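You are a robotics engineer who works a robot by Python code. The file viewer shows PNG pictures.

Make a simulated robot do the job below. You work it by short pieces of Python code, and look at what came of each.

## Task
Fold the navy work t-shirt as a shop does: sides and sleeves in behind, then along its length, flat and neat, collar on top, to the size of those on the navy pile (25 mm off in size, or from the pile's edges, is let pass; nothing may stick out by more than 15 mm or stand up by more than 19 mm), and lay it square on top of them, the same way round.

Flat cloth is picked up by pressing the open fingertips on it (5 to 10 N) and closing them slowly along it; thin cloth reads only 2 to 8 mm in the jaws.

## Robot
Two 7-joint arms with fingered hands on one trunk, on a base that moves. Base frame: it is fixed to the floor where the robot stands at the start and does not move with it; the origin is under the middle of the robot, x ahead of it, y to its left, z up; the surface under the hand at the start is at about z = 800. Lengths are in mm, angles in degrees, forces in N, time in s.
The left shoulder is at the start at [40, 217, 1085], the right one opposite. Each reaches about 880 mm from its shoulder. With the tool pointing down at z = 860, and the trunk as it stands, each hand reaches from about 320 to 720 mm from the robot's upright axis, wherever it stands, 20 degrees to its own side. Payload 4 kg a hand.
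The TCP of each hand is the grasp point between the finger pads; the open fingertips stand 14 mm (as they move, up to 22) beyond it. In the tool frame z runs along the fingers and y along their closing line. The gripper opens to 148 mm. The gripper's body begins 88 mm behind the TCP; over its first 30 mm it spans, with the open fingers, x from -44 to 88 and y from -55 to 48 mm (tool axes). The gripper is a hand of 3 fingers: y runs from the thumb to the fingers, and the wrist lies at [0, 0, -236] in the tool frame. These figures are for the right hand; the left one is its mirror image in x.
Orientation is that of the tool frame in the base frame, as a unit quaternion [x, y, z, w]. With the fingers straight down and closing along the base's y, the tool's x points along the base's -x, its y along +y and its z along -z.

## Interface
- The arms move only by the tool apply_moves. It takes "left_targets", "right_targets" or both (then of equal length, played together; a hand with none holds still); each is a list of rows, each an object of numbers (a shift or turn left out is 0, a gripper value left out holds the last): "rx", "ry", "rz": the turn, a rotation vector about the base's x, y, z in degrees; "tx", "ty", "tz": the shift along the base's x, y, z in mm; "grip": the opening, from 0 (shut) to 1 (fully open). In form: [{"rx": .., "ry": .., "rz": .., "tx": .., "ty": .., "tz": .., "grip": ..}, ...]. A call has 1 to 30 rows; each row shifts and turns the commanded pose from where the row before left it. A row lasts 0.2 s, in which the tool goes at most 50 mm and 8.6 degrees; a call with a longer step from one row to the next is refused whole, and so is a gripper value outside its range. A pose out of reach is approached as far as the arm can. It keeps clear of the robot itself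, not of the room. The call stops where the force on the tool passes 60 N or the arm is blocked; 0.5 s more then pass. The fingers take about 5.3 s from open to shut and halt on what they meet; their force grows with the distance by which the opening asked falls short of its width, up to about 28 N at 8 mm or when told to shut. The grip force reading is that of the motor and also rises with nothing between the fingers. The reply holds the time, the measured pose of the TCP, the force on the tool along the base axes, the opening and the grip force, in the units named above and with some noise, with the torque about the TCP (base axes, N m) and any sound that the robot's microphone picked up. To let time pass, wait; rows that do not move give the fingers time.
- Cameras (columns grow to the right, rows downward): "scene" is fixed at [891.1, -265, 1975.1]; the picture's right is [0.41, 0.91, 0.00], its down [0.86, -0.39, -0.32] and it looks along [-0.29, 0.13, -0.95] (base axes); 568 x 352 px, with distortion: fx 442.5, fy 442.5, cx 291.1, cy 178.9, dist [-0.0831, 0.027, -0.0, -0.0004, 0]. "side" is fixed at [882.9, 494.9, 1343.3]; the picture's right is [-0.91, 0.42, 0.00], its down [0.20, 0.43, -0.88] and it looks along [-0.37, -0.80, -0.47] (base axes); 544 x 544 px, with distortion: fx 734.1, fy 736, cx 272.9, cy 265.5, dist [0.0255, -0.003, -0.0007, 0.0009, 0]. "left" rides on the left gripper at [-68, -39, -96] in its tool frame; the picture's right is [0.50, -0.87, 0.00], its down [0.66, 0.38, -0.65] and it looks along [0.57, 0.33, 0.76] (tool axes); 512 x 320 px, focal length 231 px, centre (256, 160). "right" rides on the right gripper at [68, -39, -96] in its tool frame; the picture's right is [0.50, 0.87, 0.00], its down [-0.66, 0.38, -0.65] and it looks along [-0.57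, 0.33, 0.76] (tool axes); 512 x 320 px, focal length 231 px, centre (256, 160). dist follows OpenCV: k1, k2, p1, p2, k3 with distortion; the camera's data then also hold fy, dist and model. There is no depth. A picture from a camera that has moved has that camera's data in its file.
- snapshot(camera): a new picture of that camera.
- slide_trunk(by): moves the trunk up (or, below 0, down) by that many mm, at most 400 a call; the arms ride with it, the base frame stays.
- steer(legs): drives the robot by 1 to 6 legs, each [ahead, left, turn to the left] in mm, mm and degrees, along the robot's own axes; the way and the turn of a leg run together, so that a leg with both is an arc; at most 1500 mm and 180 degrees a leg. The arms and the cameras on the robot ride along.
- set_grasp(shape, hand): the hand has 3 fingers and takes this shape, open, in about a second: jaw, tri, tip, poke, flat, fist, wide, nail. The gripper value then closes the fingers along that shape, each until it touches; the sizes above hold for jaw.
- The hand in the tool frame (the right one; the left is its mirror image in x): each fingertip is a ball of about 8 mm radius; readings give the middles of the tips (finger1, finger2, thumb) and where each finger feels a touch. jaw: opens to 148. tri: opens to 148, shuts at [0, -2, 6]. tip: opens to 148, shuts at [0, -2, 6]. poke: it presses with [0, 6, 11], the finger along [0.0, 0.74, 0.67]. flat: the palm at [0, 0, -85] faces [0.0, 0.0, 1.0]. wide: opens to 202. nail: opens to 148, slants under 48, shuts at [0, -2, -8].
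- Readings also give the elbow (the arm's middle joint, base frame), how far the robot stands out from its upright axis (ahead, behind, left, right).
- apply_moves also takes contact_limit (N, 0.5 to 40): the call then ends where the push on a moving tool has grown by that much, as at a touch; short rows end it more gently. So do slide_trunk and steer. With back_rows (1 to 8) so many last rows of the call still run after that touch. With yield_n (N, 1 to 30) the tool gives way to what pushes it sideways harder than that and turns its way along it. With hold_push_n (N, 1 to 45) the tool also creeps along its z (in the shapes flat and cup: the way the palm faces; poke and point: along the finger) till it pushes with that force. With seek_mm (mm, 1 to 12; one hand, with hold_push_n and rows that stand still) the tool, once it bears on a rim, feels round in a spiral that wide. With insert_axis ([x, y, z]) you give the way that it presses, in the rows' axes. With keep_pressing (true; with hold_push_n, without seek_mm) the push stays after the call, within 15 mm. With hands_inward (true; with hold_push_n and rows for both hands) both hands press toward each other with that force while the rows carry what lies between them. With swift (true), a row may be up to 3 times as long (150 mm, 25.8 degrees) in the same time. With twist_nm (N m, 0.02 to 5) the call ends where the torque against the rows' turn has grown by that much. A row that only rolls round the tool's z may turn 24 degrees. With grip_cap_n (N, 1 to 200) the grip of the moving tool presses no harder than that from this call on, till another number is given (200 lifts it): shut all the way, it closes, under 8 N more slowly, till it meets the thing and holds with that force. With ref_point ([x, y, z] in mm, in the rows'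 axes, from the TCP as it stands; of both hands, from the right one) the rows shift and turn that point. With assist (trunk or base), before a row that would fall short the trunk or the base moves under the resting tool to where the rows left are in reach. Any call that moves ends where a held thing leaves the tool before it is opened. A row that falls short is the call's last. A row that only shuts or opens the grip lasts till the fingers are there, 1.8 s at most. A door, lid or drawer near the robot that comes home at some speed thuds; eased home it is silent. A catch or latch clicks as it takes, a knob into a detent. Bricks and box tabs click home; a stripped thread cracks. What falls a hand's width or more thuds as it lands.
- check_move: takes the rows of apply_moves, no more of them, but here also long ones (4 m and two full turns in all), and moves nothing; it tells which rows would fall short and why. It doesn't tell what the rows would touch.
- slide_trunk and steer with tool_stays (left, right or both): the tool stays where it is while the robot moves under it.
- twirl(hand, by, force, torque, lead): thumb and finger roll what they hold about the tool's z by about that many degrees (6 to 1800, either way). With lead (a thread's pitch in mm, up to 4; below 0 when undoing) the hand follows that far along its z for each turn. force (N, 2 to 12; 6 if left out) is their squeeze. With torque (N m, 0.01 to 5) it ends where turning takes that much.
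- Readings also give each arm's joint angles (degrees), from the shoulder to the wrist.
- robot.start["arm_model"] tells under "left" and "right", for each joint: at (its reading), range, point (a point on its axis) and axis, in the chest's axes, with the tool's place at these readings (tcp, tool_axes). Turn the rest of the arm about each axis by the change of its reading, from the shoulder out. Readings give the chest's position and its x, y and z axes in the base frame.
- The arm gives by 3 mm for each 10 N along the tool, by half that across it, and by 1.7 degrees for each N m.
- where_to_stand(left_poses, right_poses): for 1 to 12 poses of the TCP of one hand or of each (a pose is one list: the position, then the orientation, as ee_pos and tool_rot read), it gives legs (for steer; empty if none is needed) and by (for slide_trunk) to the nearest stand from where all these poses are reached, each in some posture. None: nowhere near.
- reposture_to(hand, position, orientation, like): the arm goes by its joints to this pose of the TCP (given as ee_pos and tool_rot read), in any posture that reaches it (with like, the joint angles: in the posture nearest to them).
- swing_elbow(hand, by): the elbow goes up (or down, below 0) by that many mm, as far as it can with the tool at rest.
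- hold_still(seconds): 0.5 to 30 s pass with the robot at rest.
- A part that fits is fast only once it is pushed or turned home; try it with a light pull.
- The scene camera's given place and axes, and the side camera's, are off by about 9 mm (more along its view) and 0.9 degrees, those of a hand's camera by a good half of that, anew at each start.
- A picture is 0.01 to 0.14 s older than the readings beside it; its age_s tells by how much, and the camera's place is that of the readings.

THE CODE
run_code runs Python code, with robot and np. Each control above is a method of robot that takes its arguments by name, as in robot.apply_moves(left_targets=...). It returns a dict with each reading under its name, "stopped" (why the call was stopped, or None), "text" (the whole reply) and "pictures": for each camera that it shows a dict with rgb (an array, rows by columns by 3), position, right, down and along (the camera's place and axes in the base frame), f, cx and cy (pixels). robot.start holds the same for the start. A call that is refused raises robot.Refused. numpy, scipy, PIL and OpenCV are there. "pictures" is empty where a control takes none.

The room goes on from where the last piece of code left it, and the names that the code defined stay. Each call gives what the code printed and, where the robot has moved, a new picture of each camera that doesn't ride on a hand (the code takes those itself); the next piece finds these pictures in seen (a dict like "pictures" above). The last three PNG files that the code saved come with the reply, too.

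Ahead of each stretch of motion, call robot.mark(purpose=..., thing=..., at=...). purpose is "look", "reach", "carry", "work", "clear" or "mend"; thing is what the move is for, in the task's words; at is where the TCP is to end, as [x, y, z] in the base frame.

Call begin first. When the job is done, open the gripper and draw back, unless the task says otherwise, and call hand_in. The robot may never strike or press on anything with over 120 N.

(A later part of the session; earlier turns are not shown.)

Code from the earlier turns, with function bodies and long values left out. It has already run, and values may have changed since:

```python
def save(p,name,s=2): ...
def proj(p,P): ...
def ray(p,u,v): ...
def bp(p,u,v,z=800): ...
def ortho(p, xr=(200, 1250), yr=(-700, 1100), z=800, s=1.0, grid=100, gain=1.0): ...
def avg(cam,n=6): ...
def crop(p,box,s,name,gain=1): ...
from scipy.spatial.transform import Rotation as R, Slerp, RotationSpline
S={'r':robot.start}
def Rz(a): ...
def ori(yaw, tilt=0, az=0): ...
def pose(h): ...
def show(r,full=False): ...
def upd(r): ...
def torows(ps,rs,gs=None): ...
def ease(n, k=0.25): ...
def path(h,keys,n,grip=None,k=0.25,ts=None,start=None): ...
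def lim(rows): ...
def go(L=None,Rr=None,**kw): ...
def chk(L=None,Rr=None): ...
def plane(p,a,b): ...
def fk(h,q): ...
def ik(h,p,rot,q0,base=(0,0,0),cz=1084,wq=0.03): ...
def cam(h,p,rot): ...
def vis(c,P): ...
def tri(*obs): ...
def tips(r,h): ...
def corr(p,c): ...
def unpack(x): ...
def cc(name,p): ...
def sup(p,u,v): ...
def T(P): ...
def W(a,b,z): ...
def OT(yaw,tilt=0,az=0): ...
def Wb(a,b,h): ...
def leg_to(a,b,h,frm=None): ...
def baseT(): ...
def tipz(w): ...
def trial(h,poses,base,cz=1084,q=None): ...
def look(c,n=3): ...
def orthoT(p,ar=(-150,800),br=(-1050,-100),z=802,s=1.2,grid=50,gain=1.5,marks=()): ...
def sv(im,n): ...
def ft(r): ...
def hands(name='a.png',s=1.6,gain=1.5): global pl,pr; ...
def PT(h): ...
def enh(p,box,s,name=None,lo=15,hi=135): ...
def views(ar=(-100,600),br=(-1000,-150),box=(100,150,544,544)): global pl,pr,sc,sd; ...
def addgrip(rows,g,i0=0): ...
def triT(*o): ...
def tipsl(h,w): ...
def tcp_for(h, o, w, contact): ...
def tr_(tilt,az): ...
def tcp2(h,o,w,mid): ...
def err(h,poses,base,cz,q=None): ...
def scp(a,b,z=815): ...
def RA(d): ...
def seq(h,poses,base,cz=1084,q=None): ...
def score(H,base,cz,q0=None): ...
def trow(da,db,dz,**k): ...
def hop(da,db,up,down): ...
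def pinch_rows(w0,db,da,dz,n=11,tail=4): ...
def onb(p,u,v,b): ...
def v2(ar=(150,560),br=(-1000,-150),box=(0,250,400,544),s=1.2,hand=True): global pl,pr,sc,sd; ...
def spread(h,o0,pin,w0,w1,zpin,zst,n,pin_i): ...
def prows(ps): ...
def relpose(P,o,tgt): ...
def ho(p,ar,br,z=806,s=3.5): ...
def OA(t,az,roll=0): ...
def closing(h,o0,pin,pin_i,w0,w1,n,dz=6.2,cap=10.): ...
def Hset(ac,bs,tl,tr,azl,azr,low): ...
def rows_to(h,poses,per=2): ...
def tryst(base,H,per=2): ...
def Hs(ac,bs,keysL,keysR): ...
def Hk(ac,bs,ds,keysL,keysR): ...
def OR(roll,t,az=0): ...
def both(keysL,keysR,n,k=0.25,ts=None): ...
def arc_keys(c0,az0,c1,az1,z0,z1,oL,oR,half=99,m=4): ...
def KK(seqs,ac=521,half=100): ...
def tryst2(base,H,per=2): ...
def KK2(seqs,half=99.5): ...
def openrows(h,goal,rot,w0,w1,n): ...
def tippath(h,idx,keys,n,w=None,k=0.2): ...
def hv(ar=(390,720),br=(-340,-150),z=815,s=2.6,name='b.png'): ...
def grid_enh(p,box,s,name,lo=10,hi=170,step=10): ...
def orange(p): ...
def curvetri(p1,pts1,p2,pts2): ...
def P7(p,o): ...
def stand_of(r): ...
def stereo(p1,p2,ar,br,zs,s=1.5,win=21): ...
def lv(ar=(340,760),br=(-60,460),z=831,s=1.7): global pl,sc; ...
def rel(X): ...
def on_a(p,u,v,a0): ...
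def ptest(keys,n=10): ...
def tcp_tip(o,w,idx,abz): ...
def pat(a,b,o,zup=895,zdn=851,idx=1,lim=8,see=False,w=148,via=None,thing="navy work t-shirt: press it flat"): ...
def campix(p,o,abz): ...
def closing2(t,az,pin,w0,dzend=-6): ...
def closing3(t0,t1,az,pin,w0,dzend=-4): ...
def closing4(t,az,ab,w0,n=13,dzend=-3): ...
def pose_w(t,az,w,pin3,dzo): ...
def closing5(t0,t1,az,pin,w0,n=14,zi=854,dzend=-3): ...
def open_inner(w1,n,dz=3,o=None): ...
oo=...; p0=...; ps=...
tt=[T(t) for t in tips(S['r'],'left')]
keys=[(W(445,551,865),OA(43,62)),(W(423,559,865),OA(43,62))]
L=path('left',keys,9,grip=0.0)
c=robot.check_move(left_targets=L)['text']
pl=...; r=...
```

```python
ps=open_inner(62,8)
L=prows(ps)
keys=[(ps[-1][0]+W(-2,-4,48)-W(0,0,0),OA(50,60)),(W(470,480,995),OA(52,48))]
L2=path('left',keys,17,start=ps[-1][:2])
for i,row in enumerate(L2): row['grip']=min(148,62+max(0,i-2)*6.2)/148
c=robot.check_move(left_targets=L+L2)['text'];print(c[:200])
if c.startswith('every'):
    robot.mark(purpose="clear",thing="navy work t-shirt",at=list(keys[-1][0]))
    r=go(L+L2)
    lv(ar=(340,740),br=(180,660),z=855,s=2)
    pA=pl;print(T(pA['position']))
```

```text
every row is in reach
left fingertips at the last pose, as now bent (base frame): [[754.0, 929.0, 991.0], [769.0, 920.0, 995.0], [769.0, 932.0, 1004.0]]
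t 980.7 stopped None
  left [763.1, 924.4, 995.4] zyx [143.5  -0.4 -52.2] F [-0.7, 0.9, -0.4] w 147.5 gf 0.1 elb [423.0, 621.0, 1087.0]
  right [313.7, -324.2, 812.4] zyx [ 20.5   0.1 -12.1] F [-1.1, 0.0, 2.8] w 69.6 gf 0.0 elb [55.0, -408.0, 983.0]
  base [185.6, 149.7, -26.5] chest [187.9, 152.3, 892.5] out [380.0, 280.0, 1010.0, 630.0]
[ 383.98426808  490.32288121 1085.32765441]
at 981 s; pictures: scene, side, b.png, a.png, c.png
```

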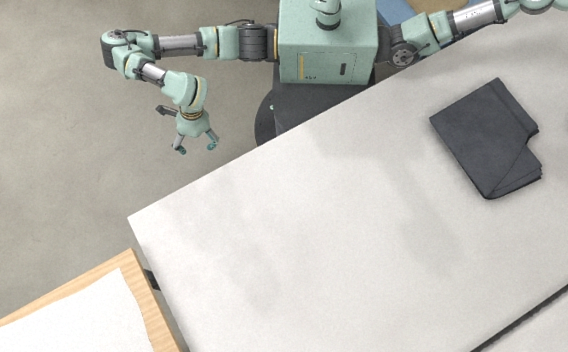

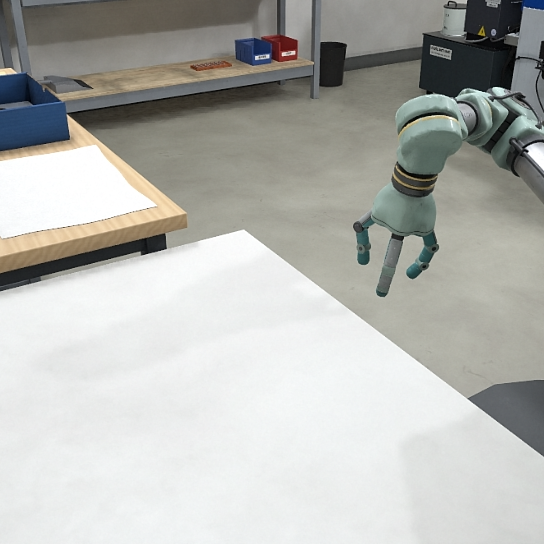

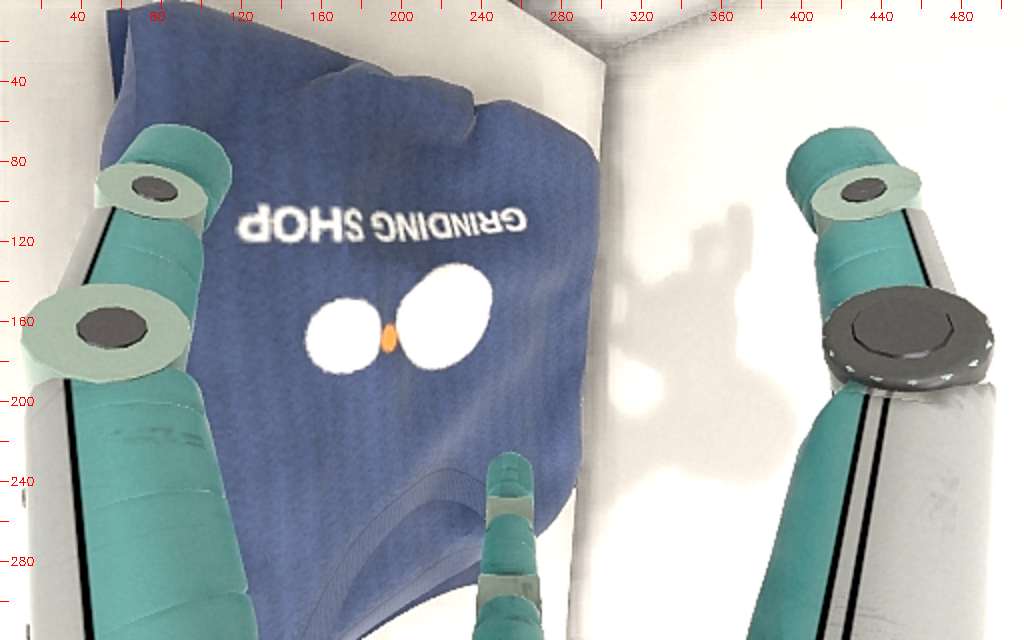

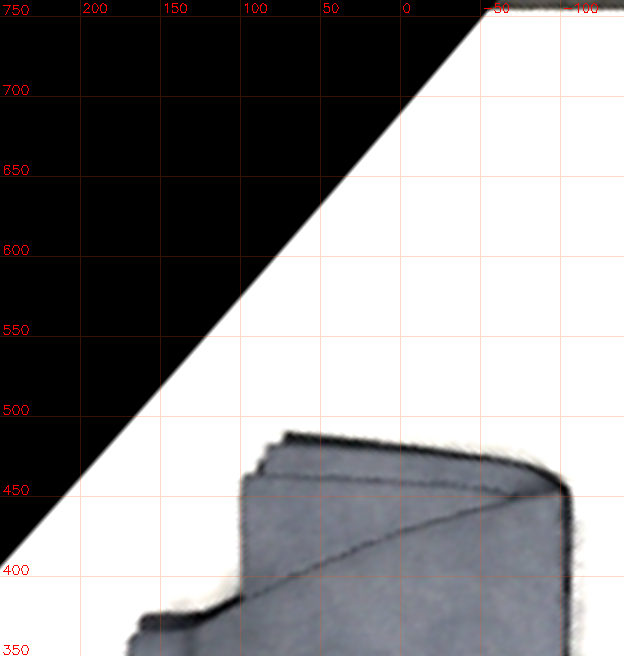

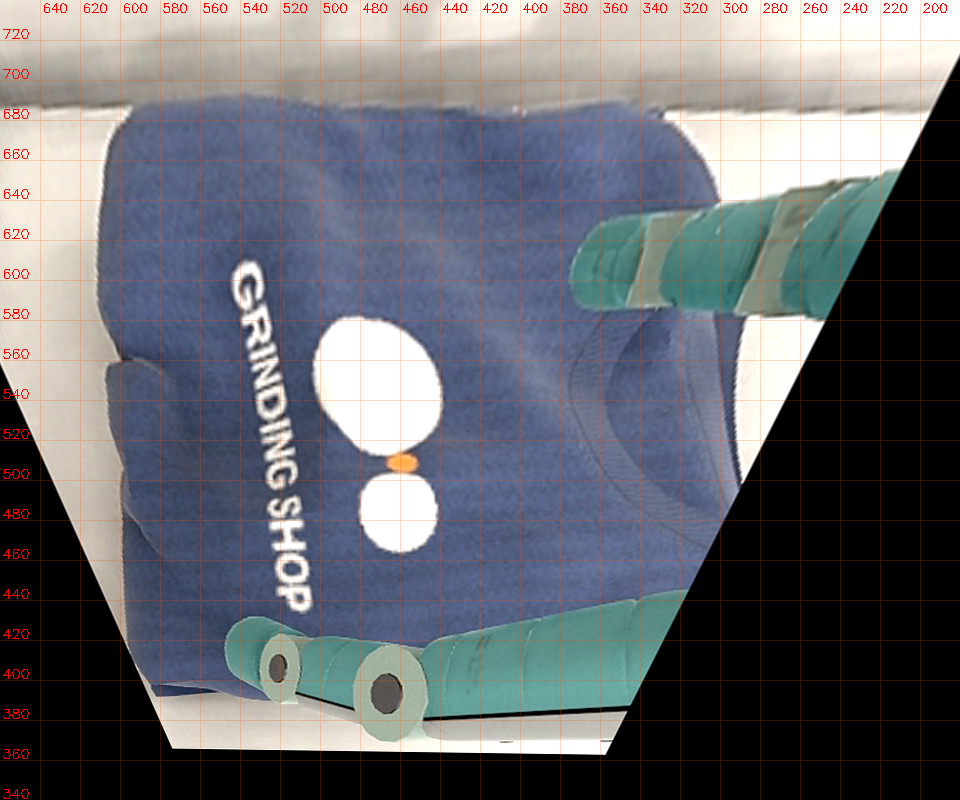

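```python
o=OA(52,92)
pp=tcp2('left',o,148,W(543,362,841));pu=pp+np.array([0,0,45.])
o2=OA(52,88);pe=tcp2('left',o2,148,W(544,324,841))
L=path('left',[(pu,o)],11);L2=path('left',[(pp,o)],9,start=(pu,o));L3=path('left',[(pe,o2)],9,start=(pp,o))
c=robot.check_move(left_targets=L+L2+L3)['text'];print(c[:200],T(pp))
if c.startswith('every'):
    robot.mark(purpose="reach",thing="navy work t-shirt: chest, to draw the collar to the pile's collar",at=list(pp))
    r=go(L)
    pB=look('left',4);print(T(pB['position']))
    r=go(path('left',[(pp,o)],9),contact_limit=8)
    print(PT('left'),[T(t).round() for t in tips(S['r'],'left')],r.get('left_touch'),r['left_wrist_torque'])
    p0r=look('left',4)
    robot.mark(purpose="work",thing="navy work t-shirt: draw the collar to the pile's collar",at=list(pe))
    r=go(L3)
    print(PT('left'),[T(t).round() for t in tips(S['r'],'left')],r.get('left_touch'),r['left_wrist_torque'])
    pl=look('left',4);grid_enh(pl,(0,0,512,320),2,'b.png',hi=170,step=20)
    sv(np.vstack([ho(p0r,(440,720),(220,680),z=860,s=1.8),ho(pl,(440,720),(220,680),z=860,s=1.8)]),'c.png')
    grid_enh(pB,(0,0,512,320),2,'a.png',hi=170,step=20)
```

```text
left hand would fall short: row 10 (row 10: the arm is stretched; short by 8.0 mm and 3.0 degrees; another posture of the arm reaches the last pose; with assist the robot looks for a place from which  [542.28406977 382.50155936 885.00240975]
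at 981 s; pictures: scene, side
```

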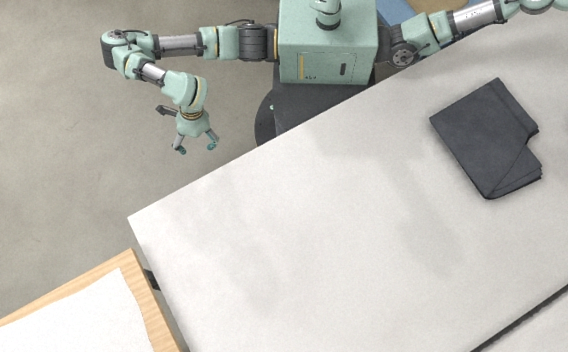

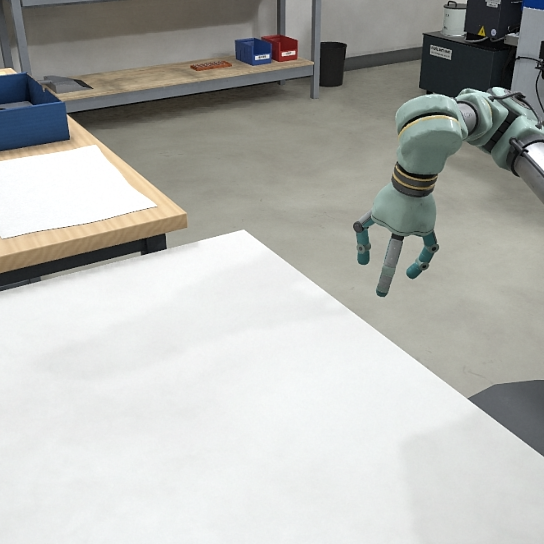

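```python
o=OA(57,90)
pp=tcp2('left',o,148,W(543,360,841));pu=pp+np.array([0,0,42.])
o2=OA(57,86);pe=tcp2('left',o2,148,W(544,322,841))
L=path('left',[(pu,o)],11);L2=path('left',[(pp,o)],9,start=(pu,o));L3=path('left',[(pe,o2)],9,start=(pp,o))
c=robot.check_move(left_targets=L+L2+L3)['text'];print(c[:200],T(pp))
if c.startswith('every'):
    robot.mark(purpose="reach",thing="navy work t-shirt: chest, to draw the collar to the pile's collar",at=list(pp))
    r=go(L)
    pB=look('left',4);print(T(pB['position']))
    r=go(path('left',[(pp,o)],9),contact_limit=8)
    print(PT('left'),[T(t).round() for t in tips(S['r'],'left')],r.get('left_touch'),r['left_wrist_torque'])
    p0r=look('left',4)
    robot.mark(purpose="work",thing="navy work t-shirt: draw the collar to the pile's collar",at=list(pe))
    r=go(L3)
    print(PT('left'),[T(t).round() for t in tips(S['r'],'left')],r.get('left_touch'),r['left_wrist_torque'])
    pl=look('left',4);grid_enh(pl,(0,0,512,320),2,'b.png',hi=170,step=20)
    sv(np.vstack([ho(p0r,(440,720),(220,680),z=860,s=1.8),ho(pl,(440,720),(220,680),z=860,s=1.8)]),'c.png')
    grid_enh(pB,(0,0,512,320),2,'a.png',hi=170,step=20)
```

```text
every row is in reach
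left fingertips at the last pose, as now bent (base frame): [[783.0, 772.0, 849.0], [925.0, 776.0, 849.0], [851.0, 841.0, 952.0]] [543.         377.29817703 886.6533275 ]
t 983.5 stopped None
  left [847.4, 828.8, 928.9] zyx [-174.5    0.4  -56.8] F [-0.5, -1.2, -0.3] w 147.5 gf 0.0 elb [628.0, 501.0, 984.0]
  right [313.6, -324.2, 812.4] zyx [ 20.5   0.1 -12.1] F [-1.3, -0.1, 2.5] w 69.6 gf 0.1 elb [54.0, -407.0, 983.0]
  base [185.6, 149.7, -26.5] chest [188.7, 151.7, 891.8] out [460.0, 280.0, 960.0, 630.0]
[ 472.61769792  320.87408806 1013.53242606]
t 986.1 stopped None
  left [846.2, 827.9, 890.5] zyx [-174.2   -0.4  -57.2] F [1.6, 0.0, 7.4] w 146.2 gf 0.1 elb [616.0, 506.0, 1013.0]
  right [313.3, -325.1, 811.8] zyx [ 20.5   0.1 -12. ] F [-1.4, 0.8, 2.9] w 69.6 gf 0.0 elb [54.0, -407.0, 983.0]
  base [185.7, 149.7, -26.5] chest [188.3, 150.8, 892.4] out [460.0, 280.0, 950.0, 630.0]
[542.19067182 376.0265404  890.5       ] [array([472., 360., 856.]), array([614., 359., 854.]), array([543., 426., 956.])] None [-0.17, 0.02, 0.04]
t 988.6 stopped None
  left [851.6, 793.3, 891.9] zyx [-178.4   -0.5  -57.9] F [-1.4, 5.8, 9.8] w 147.8 gf 0.0 elb [600.0, 493.0, 1060.0]
  right [313.1, -324.9, 812.0] zyx [ 20.5  -0.  -12.1] F [-1.4, 0.2, 3.0] w 69.6 gf 0.1 elb [55.0, -408.0, 983.0]
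  base [185.6, 149.7, -26.5] chest [187.5, 151.3, 892.4] out [470.0, 280.0, 930.0, 630.0]
[544.20524399 341.06568373 891.9       ] [array([471., 329., 854.]), array([614., 319., 852.]), array([549., 390., 958.])] None [0.04, 0.24, -0.08]
at 989 s; pictures: scene, side, b.png, c.png, a.png
```

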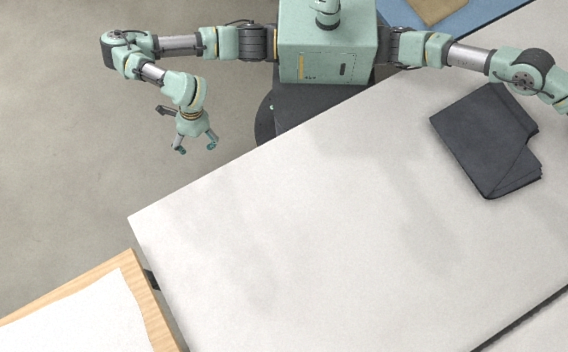

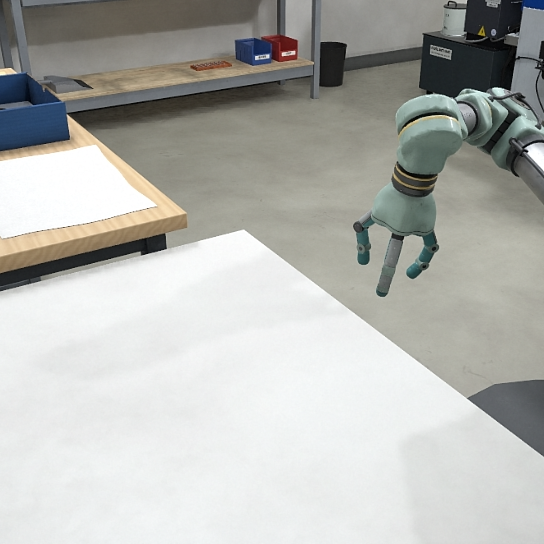

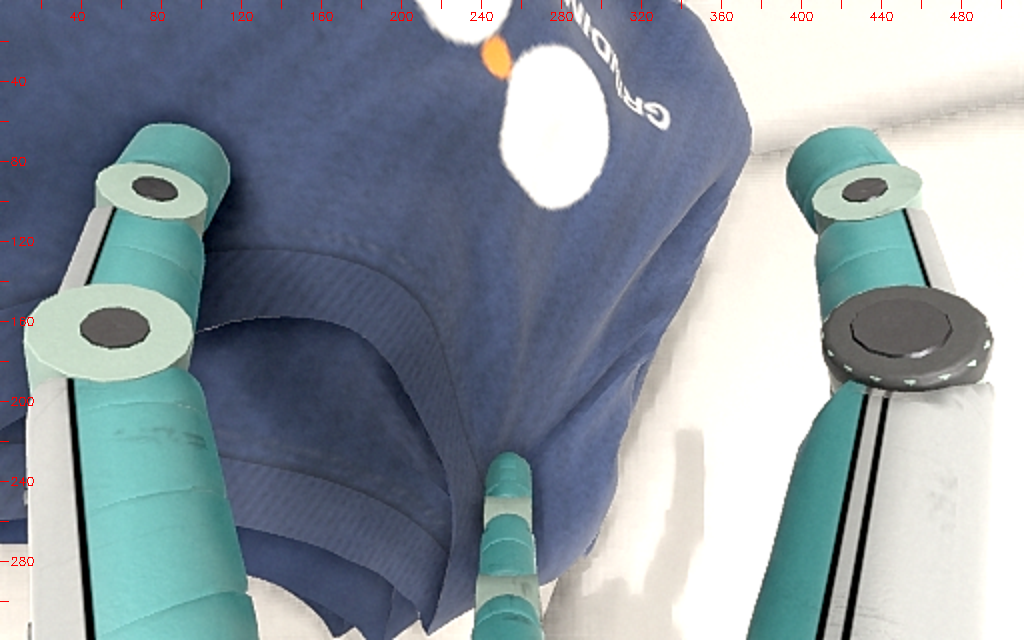

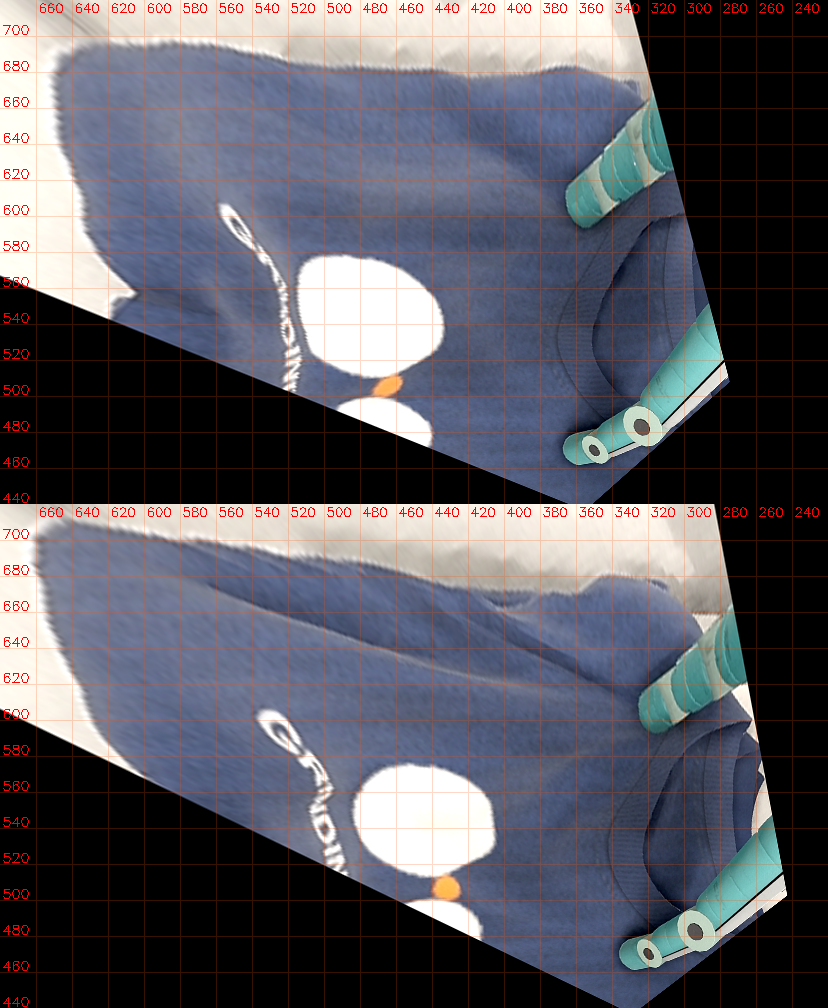

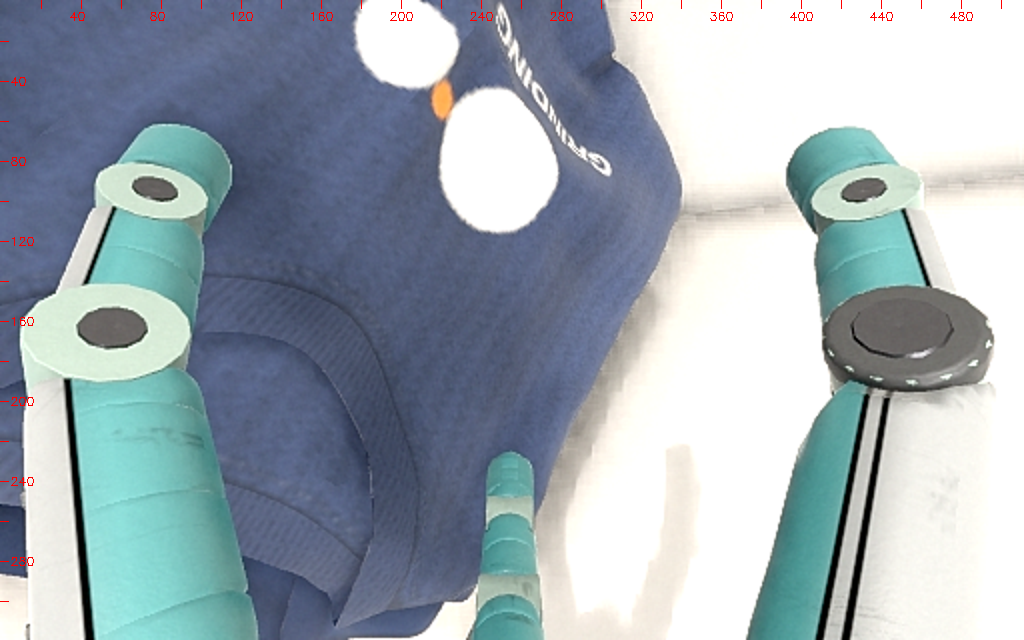

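```python
p,o=pose('left')
keys=[(p+np.array([0,-3,40.]),o),(W(520,420,995),OA(56,54))]
L=path('left',keys,13)
c=robot.check_move(left_targets=L)['text'];print(c[:200])
if c.startswith('every'):
    robot.mark(purpose="reach",thing="navy work t-shirt: far side, to press it flat",at=list(keys[-1][0]))
    r=go(L)
    lv(ar=(360,740),br=(180,660),z=858,s=2)
    pA=pl;print(T(pA['position']))
```

```text
every row is in reach
left fingertips at the last pose, as now bent (base frame): [[750.0, 888.0, 952.0], [873.0, 816.0, 953.0], [846.0, 913.0, 1053.0]]
t 992.0 stopped None
  left [821.1, 868.2, 989.4] zyx [149.7   0.3 -55.3] F [0.0, 1.2, 0.1] w 147.8 gf 0.0 elb [467.0, 585.0, 1108.0]
  right [313.8, -324.3, 812.2] zyx [ 20.5   0.1 -12.1] F [-1.9, -0.6, 2.7] w 69.6 gf 0.1 elb [55.0, -408.0, 983.0]
  base [185.7, 149.7, -26.5] chest [188.2, 152.0, 892.4] out [380.0, 280.0, 990.0, 630.0]
[ 432.13484941  416.36655323 1075.6532002 ]
at 992 s; pictures: scene, side, b.png, a.png, c.png
```

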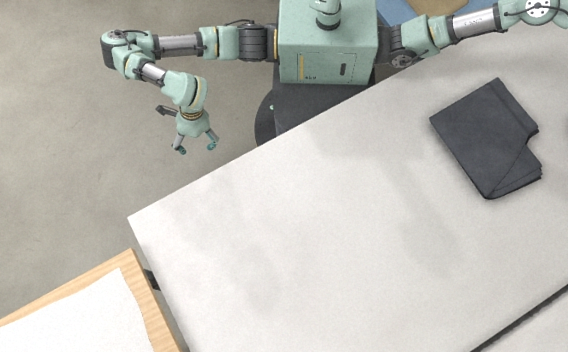

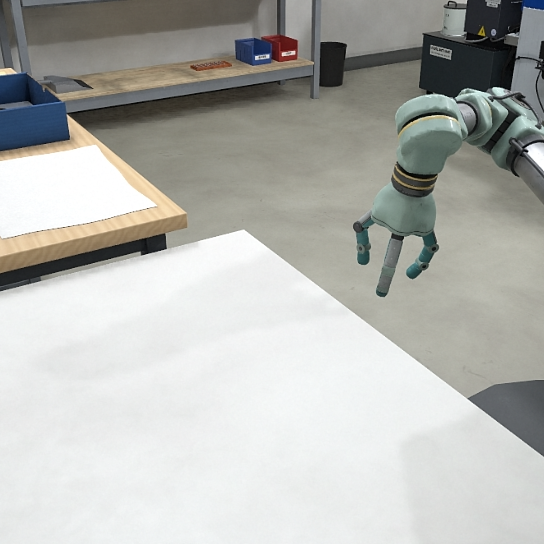

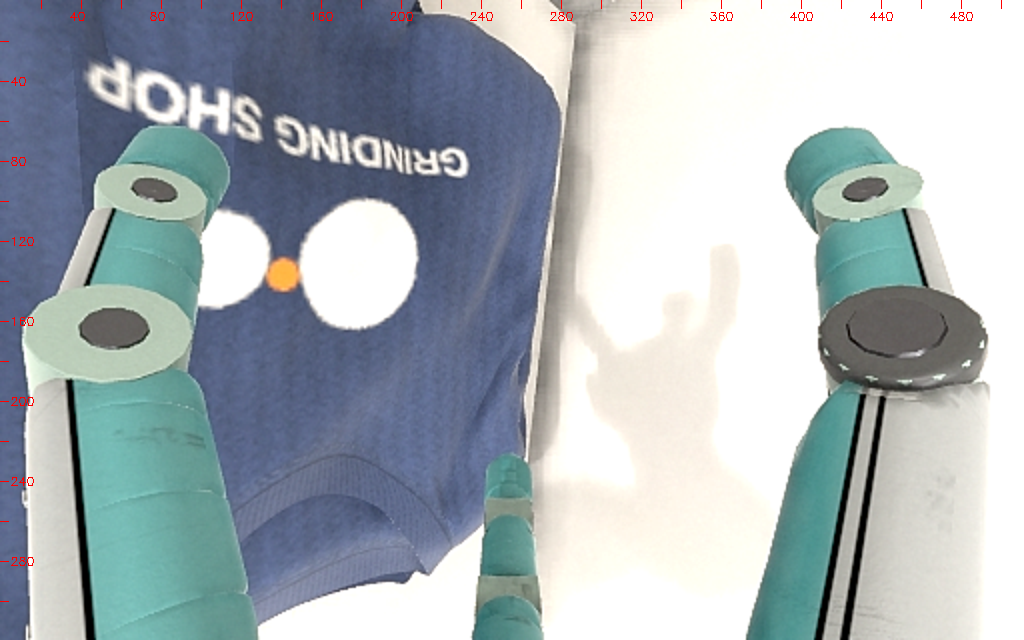

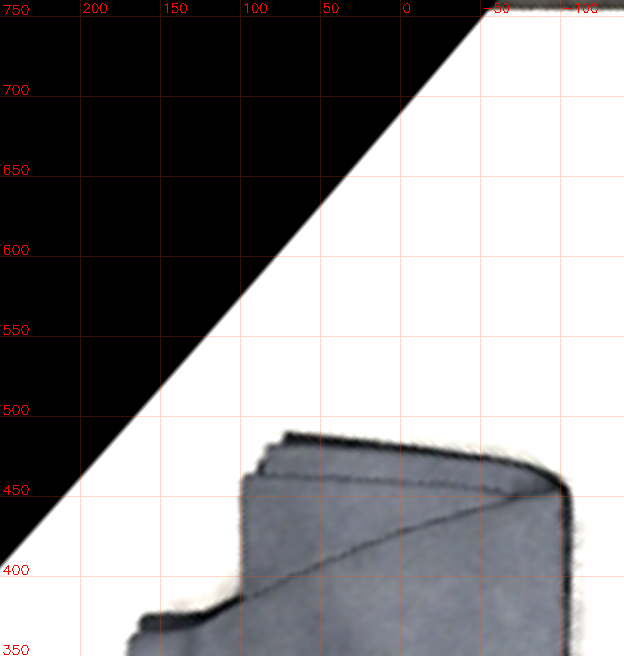

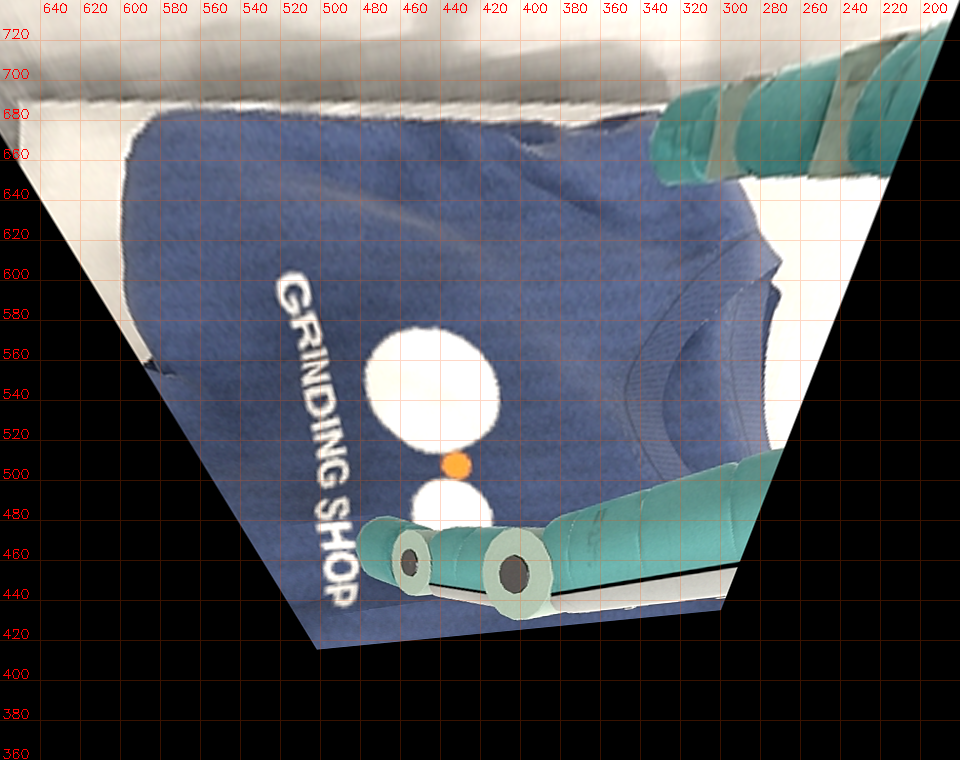

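```python
sh=np.array([-28,-75.]);best={}
for ang in [41,44.5,48]:
    u=np.array([np.cos(np.radians(ang)),np.sin(np.radians(ang))])
    for D in [902,899,896,893,890,886]:
        a,b=sh+D*u;found=None
        for t,daz,ro in [(86,16,0),(84,12,0),(88,16,0)]:
            o=OA(t,ang+daz)*R.from_euler('z',ro,degrees=True)
            pp=tcp_tip(o,148,1,(a,b,853));pu=tcp_tip(o,148,1,(a-6*u[0],b-6*u[1],895))
            if ptest([(pu,o),(pp,o)],12).startswith('every'): found=(t,daz,ro);break
        if found: best[ang]=(D,found);print(ang,D,round(a),round(b),found,T(pp).round());break
```

```text
41 899 650 515 (88, 16, 0) [588. 550. 894.]
44.5 899 613 555 (86, 16, 0) [550. 587. 894.]
48 899 574 593 (86, 16, 0) [508. 621. 894.]
at 992 s; pictures: scene, side
```

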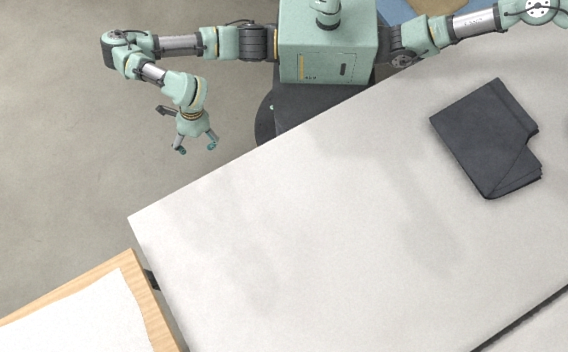

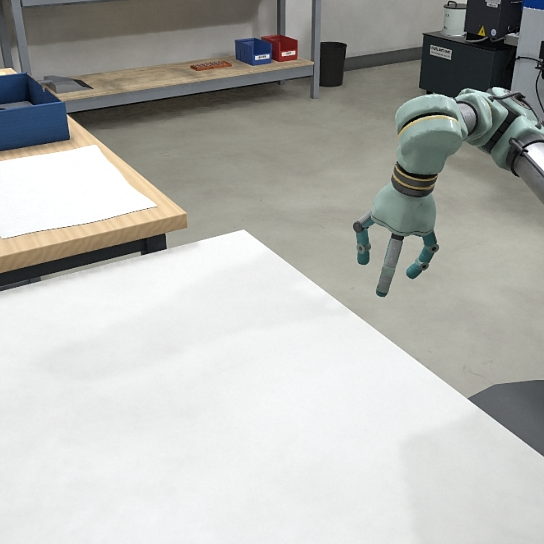

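```python
def radial(a,b,t=86,daz=16): return OA(t,np.degrees(np.arctan2(b+75,a+28))+daz)
pat(648,450,radial(648,450,84,12),zup=900)
pat(640,522,radial(640,522,87),zup=892)
pl=look('left',4);grid_enh(pl,(0,0,512,320),2,'a.png',hi=170,step=20)
pat(612,553,radial(612,553,86),zup=892)
pl=look('left',4);grid_enh(pl,(0,0,512,320),2,'b.png',hi=170,step=20);sv(ho(pl,(500,720),(460,660),z=855,s=3),'c.png');print(T(pl['position']))
```

```text
pat (648, 450) t 997.5 F [0.1, 0.2, 3.6] [array([540., 541., 853.]), array([648., 450., 856.])] None
pat (640, 522) t 1002.8 F [-0.7, 0.8, 5.2] [array([520., 598., 853.]), array([641., 524., 857.])] None
left hand would fall short: row 6 (row 6: the arm is stretched; short by 10.0 mm and 1.0 degrees; another posture of the arm reaches the last pose; with assist the robot looks for a place from which the rows are in reach)
left fingertips at the last pose, as now bent (base frame): [[768.0, 1068.0, 8
[469.25176393 517.67613635 939.70195848]
at 1003 s; pictures: scene, side, a.png, b.png, c.png
```

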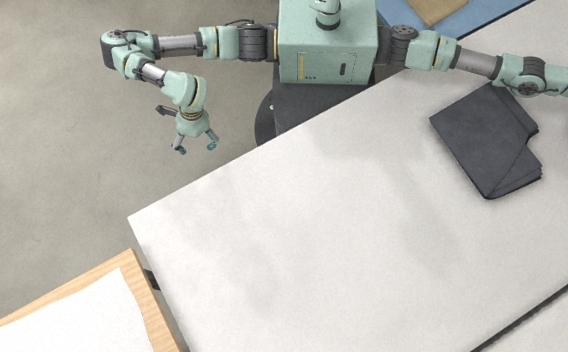

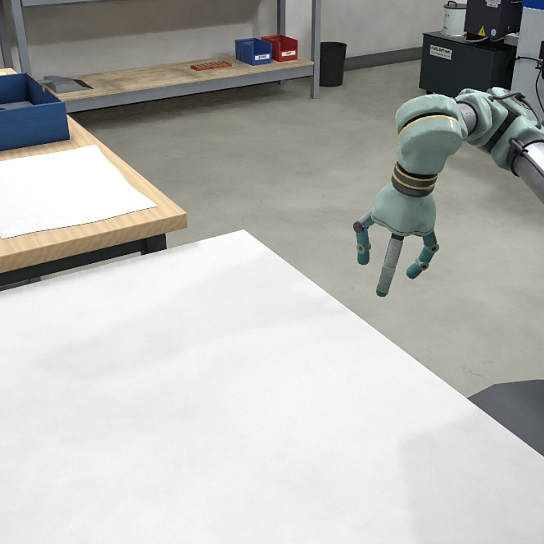

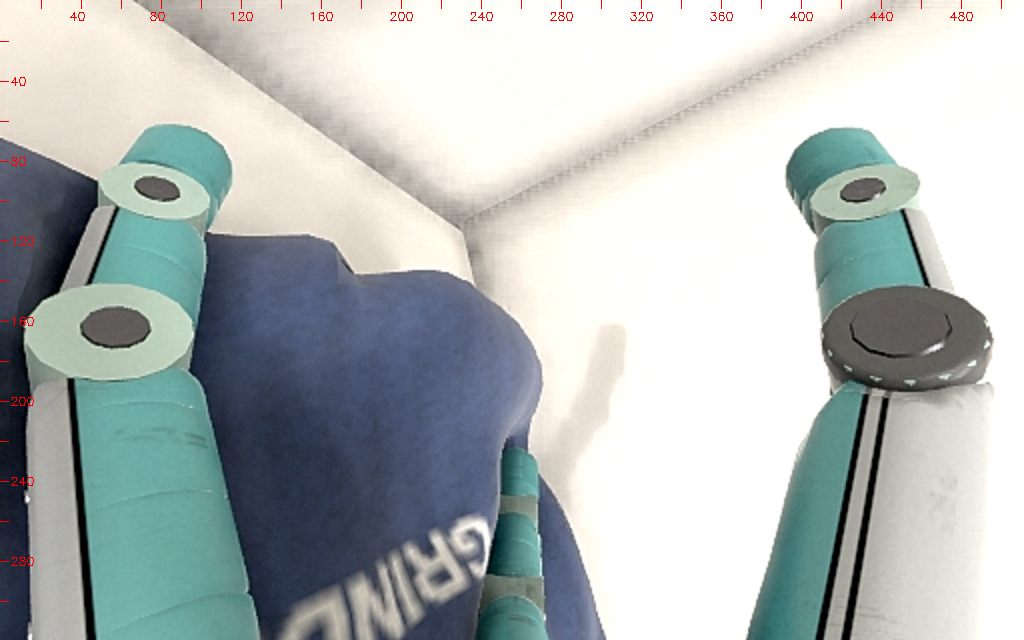

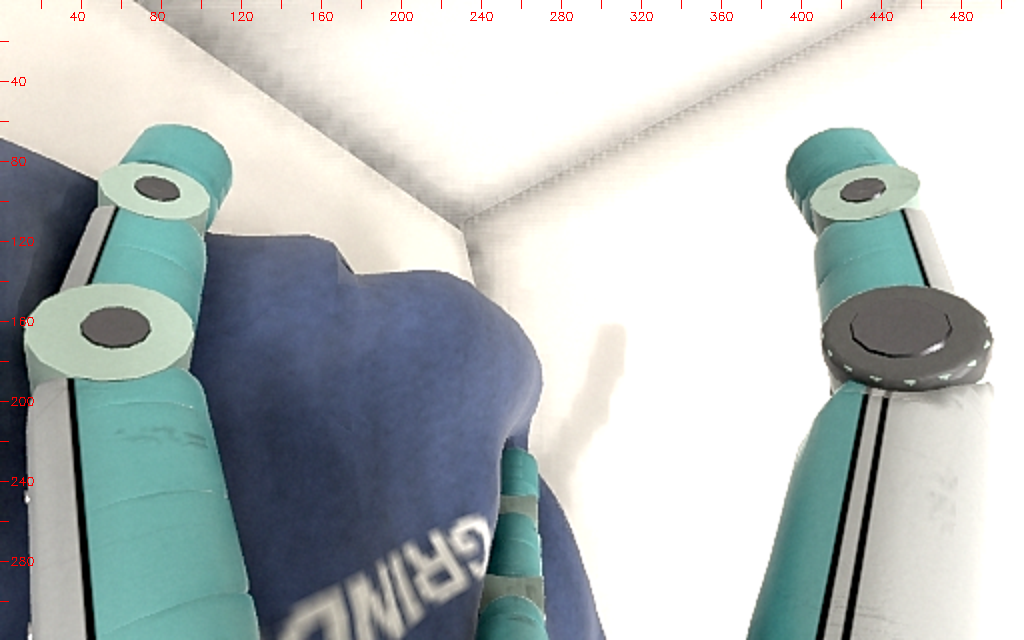

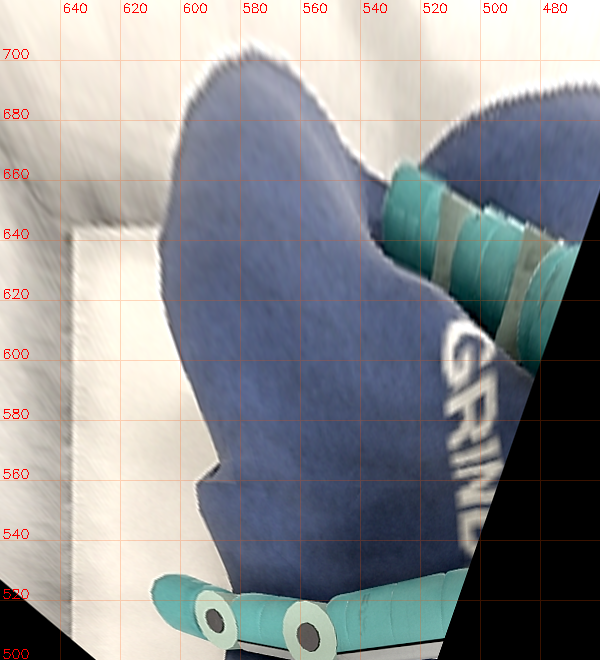

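```python
def pat2(a,b,o,zup=890,zdn=851,back=8,lim=8,see=False,idx=1,w=148):
    p,o0=pose('left');u=np.array([a+28,b+75.]);u/=np.linalg.norm(u)
    pu=tcp_tip(o,w,idx,(a-back*u[0],b-back*u[1],zup));pp=tcp_tip(o,w,idx,(a,b,zdn))
    tz=(p+o0.apply(tipsl('left',w)[idx]))[2];keys=[]
    if tz<zup-15: keys.append((p+W(-4*u[0],-4*u[1],zup-8-tz)-W(0,0,0)+0.08*np.r_[(pu-p)[:2],0],o0))
    keys.append((pu,o))
    d=np.linalg.norm(pu-p)+(zup-tz if tz<zup else 0)*0.5
    n=max(6,int(d/14)+3,int(np.degrees((o*o0.inv()).magnitude())/5)+2)
    L=path('left',keys,n);L2=path('left',[(pp,o)],7,start=(pu,o))
    c=robot.check_move(left_targets=(L+L2)[:30])['text']
    if not c.startswith('every'): print(c[:120]);return None
    robot.mark(purpose="work",thing="navy work t-shirt: press it flat",at=list(pp))
    r=upd(robot.apply_moves(left_targets=L))
    pic=look('left',4) if see else None
    r=upd(robot.apply_moves(left_targets=path('left',[(pp,o)],7),contact_limit=lim))
    print('pat',(a,b),'t',r['time_s'],'F',r['left_contact_force'],[T(t).round() for t in tips(S['r'],'left')][:2],r['stopped'] and 'touch')
    return pic if see else True
pD=pat2(612,553,radial(612,553,87),see=True)
if pD is None: pD=pat2(610,551,radial(610,551,88),see=True,back=10)
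print(T(pD['position']));sv(ho(pD,(500,720),(460,660),z=855,s=3),'a.png')
pl=look('left',4);grid_enh(pl,(0,0,512,320),2,'b.png',hi=170,step=20);sv(ho(pl,(500,720),(460,660),z=855,s=3),'c.png');print(T(pl['position']))
```

```text
pat (612, 553) t 1008.1 F [-1.1, -0.8, 5.3] [array([487., 621., 855.]), array([611., 553., 859.])] None
[436.47747139 534.29213511 974.21106323]
[440.5744365  538.51116542 941.79302474]
at 1008 s; pictures: scene, side, a.png, b.png, c.png
```

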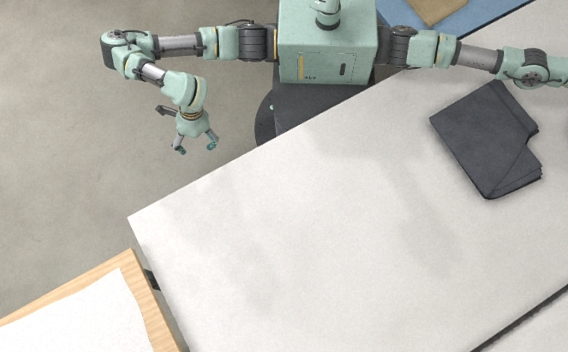

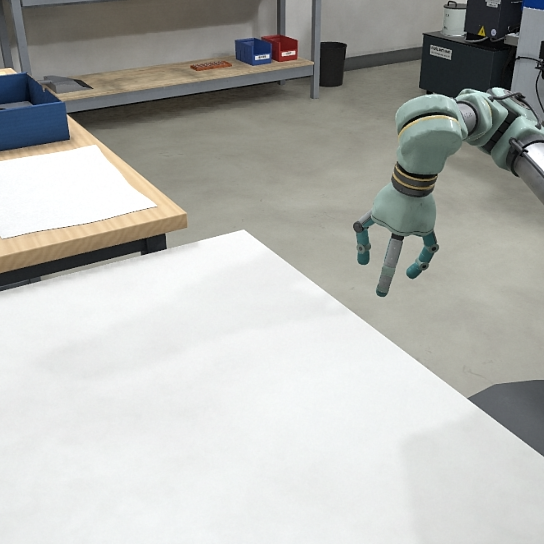

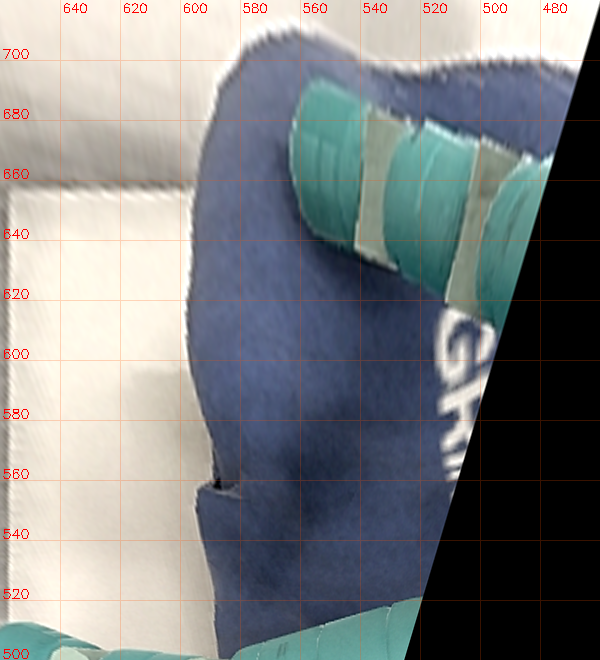

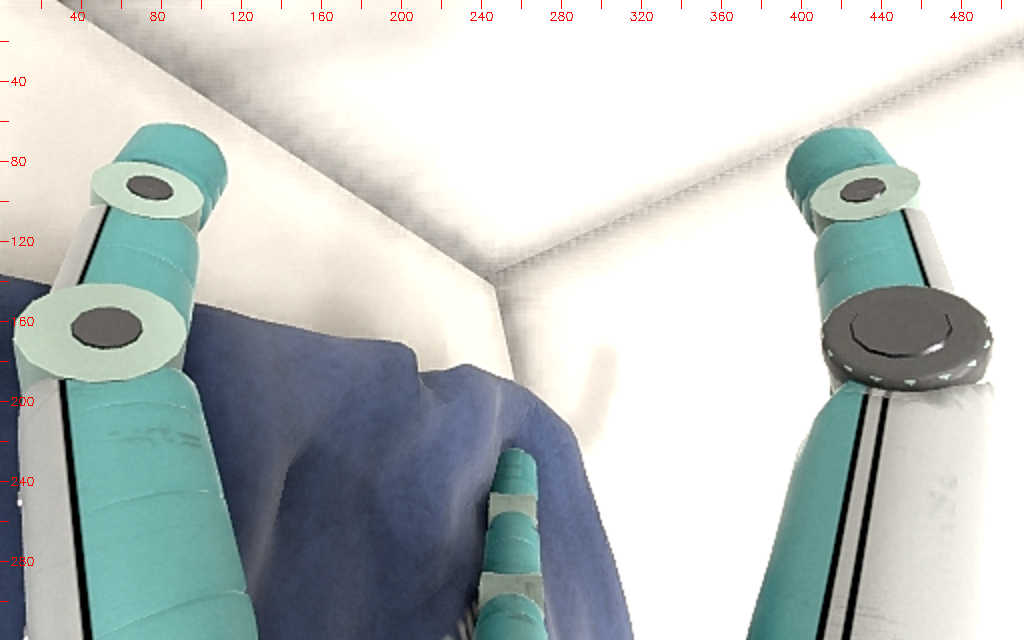

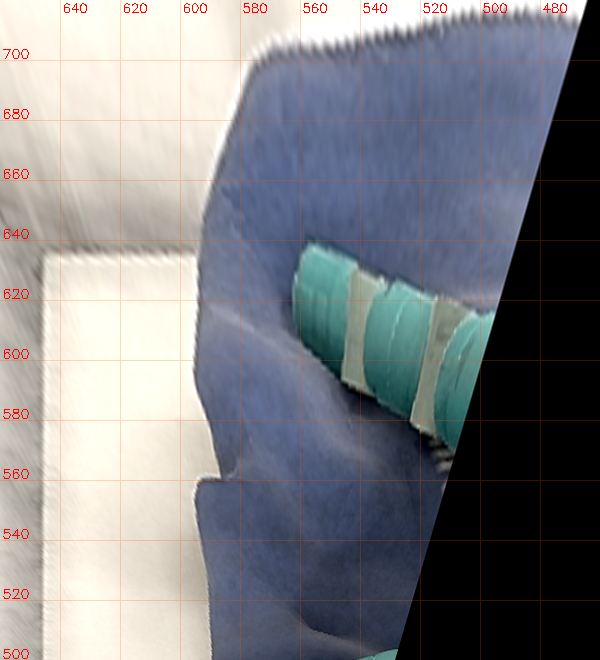

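```python
pat2(588,574,radial(588,574,87),zup=888)
pat2(545,578,radial(545,578,82,6),zup=890,back=4)
pl=look('left',4);grid_enh(pl,(0,0,512,320),2,'b.png',hi=170,step=20);sv(ho(pl,(460,720),(460,660),z=855,s=3),'c.png');print(T(pl['position']))
```

```text
pat (588, 574) t 1012.6 F [-0.3, -0.6, 2.9] [array([462., 639., 853.]), array([588., 573., 855.])] None
pat (545, 578) t 1018.0 F [-0.4, -0.3, 2.2] [array([429., 660., 851.]), array([545., 577., 853.])] None
[379.05967077 588.61659329 945.27510709]
at 1018 s; pictures: scene, side, b.png, c.png
```

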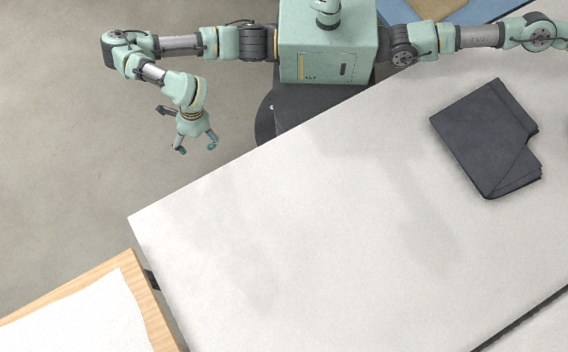

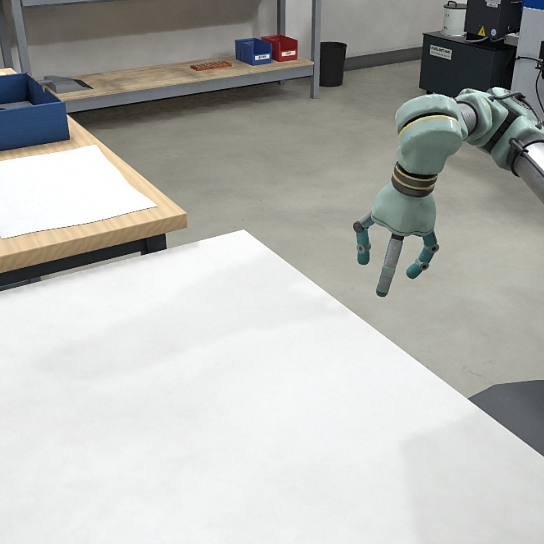

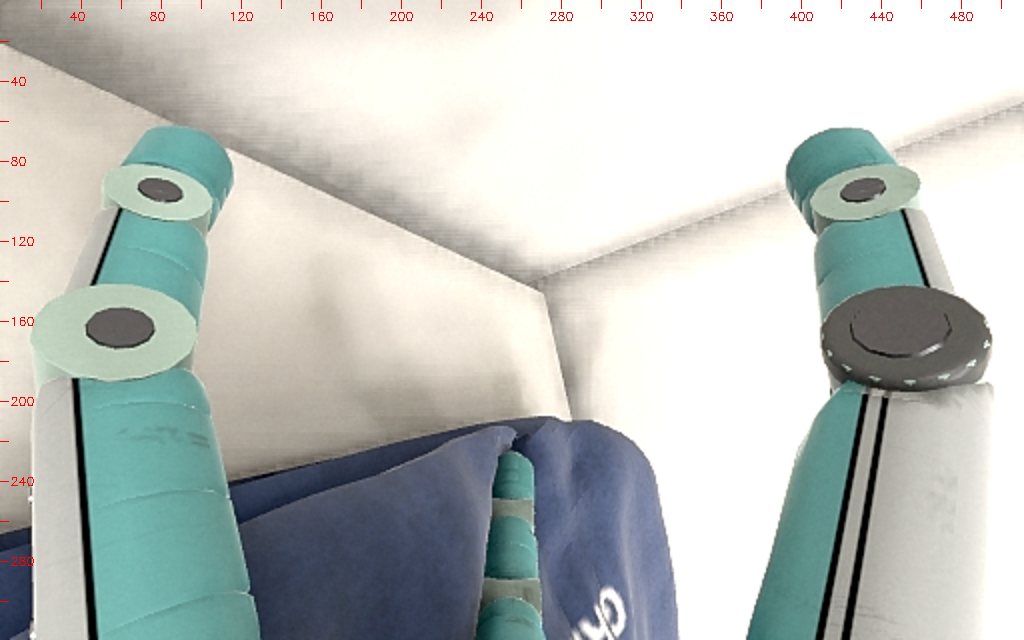

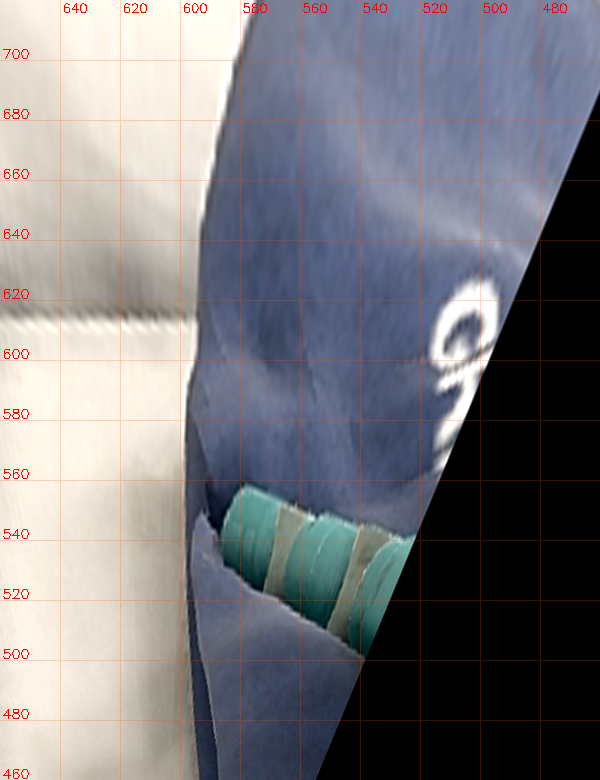

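```python
print(PT('left'))
```

```text
[487.19742949 618.71373268 892.8       ]
at 1018 s; pictures: none, as the robot has not moved
```

```python
o=radial(497,572,76,4)
pa=pat2(497,572,o,zup=900,zdn=851,see=True)
if pa is not None:
    grid_enh(pa,(0,0,512,320),2,'b.png',hi=170,step=20)
    sv(ho(pa,(340,760),(200,680),z=860,s=1.7),'c.png')
print(PT('left'))
```

```text
pat (497, 572) t 1023.4 F [-0.8, -0.1, 2.1] [array([380., 653., 851.]), array([498., 572., 852.])] None
[441.2230048  616.06566266 892.4       ]
at 1023 s; pictures: scene, side, b.png, c.png
```

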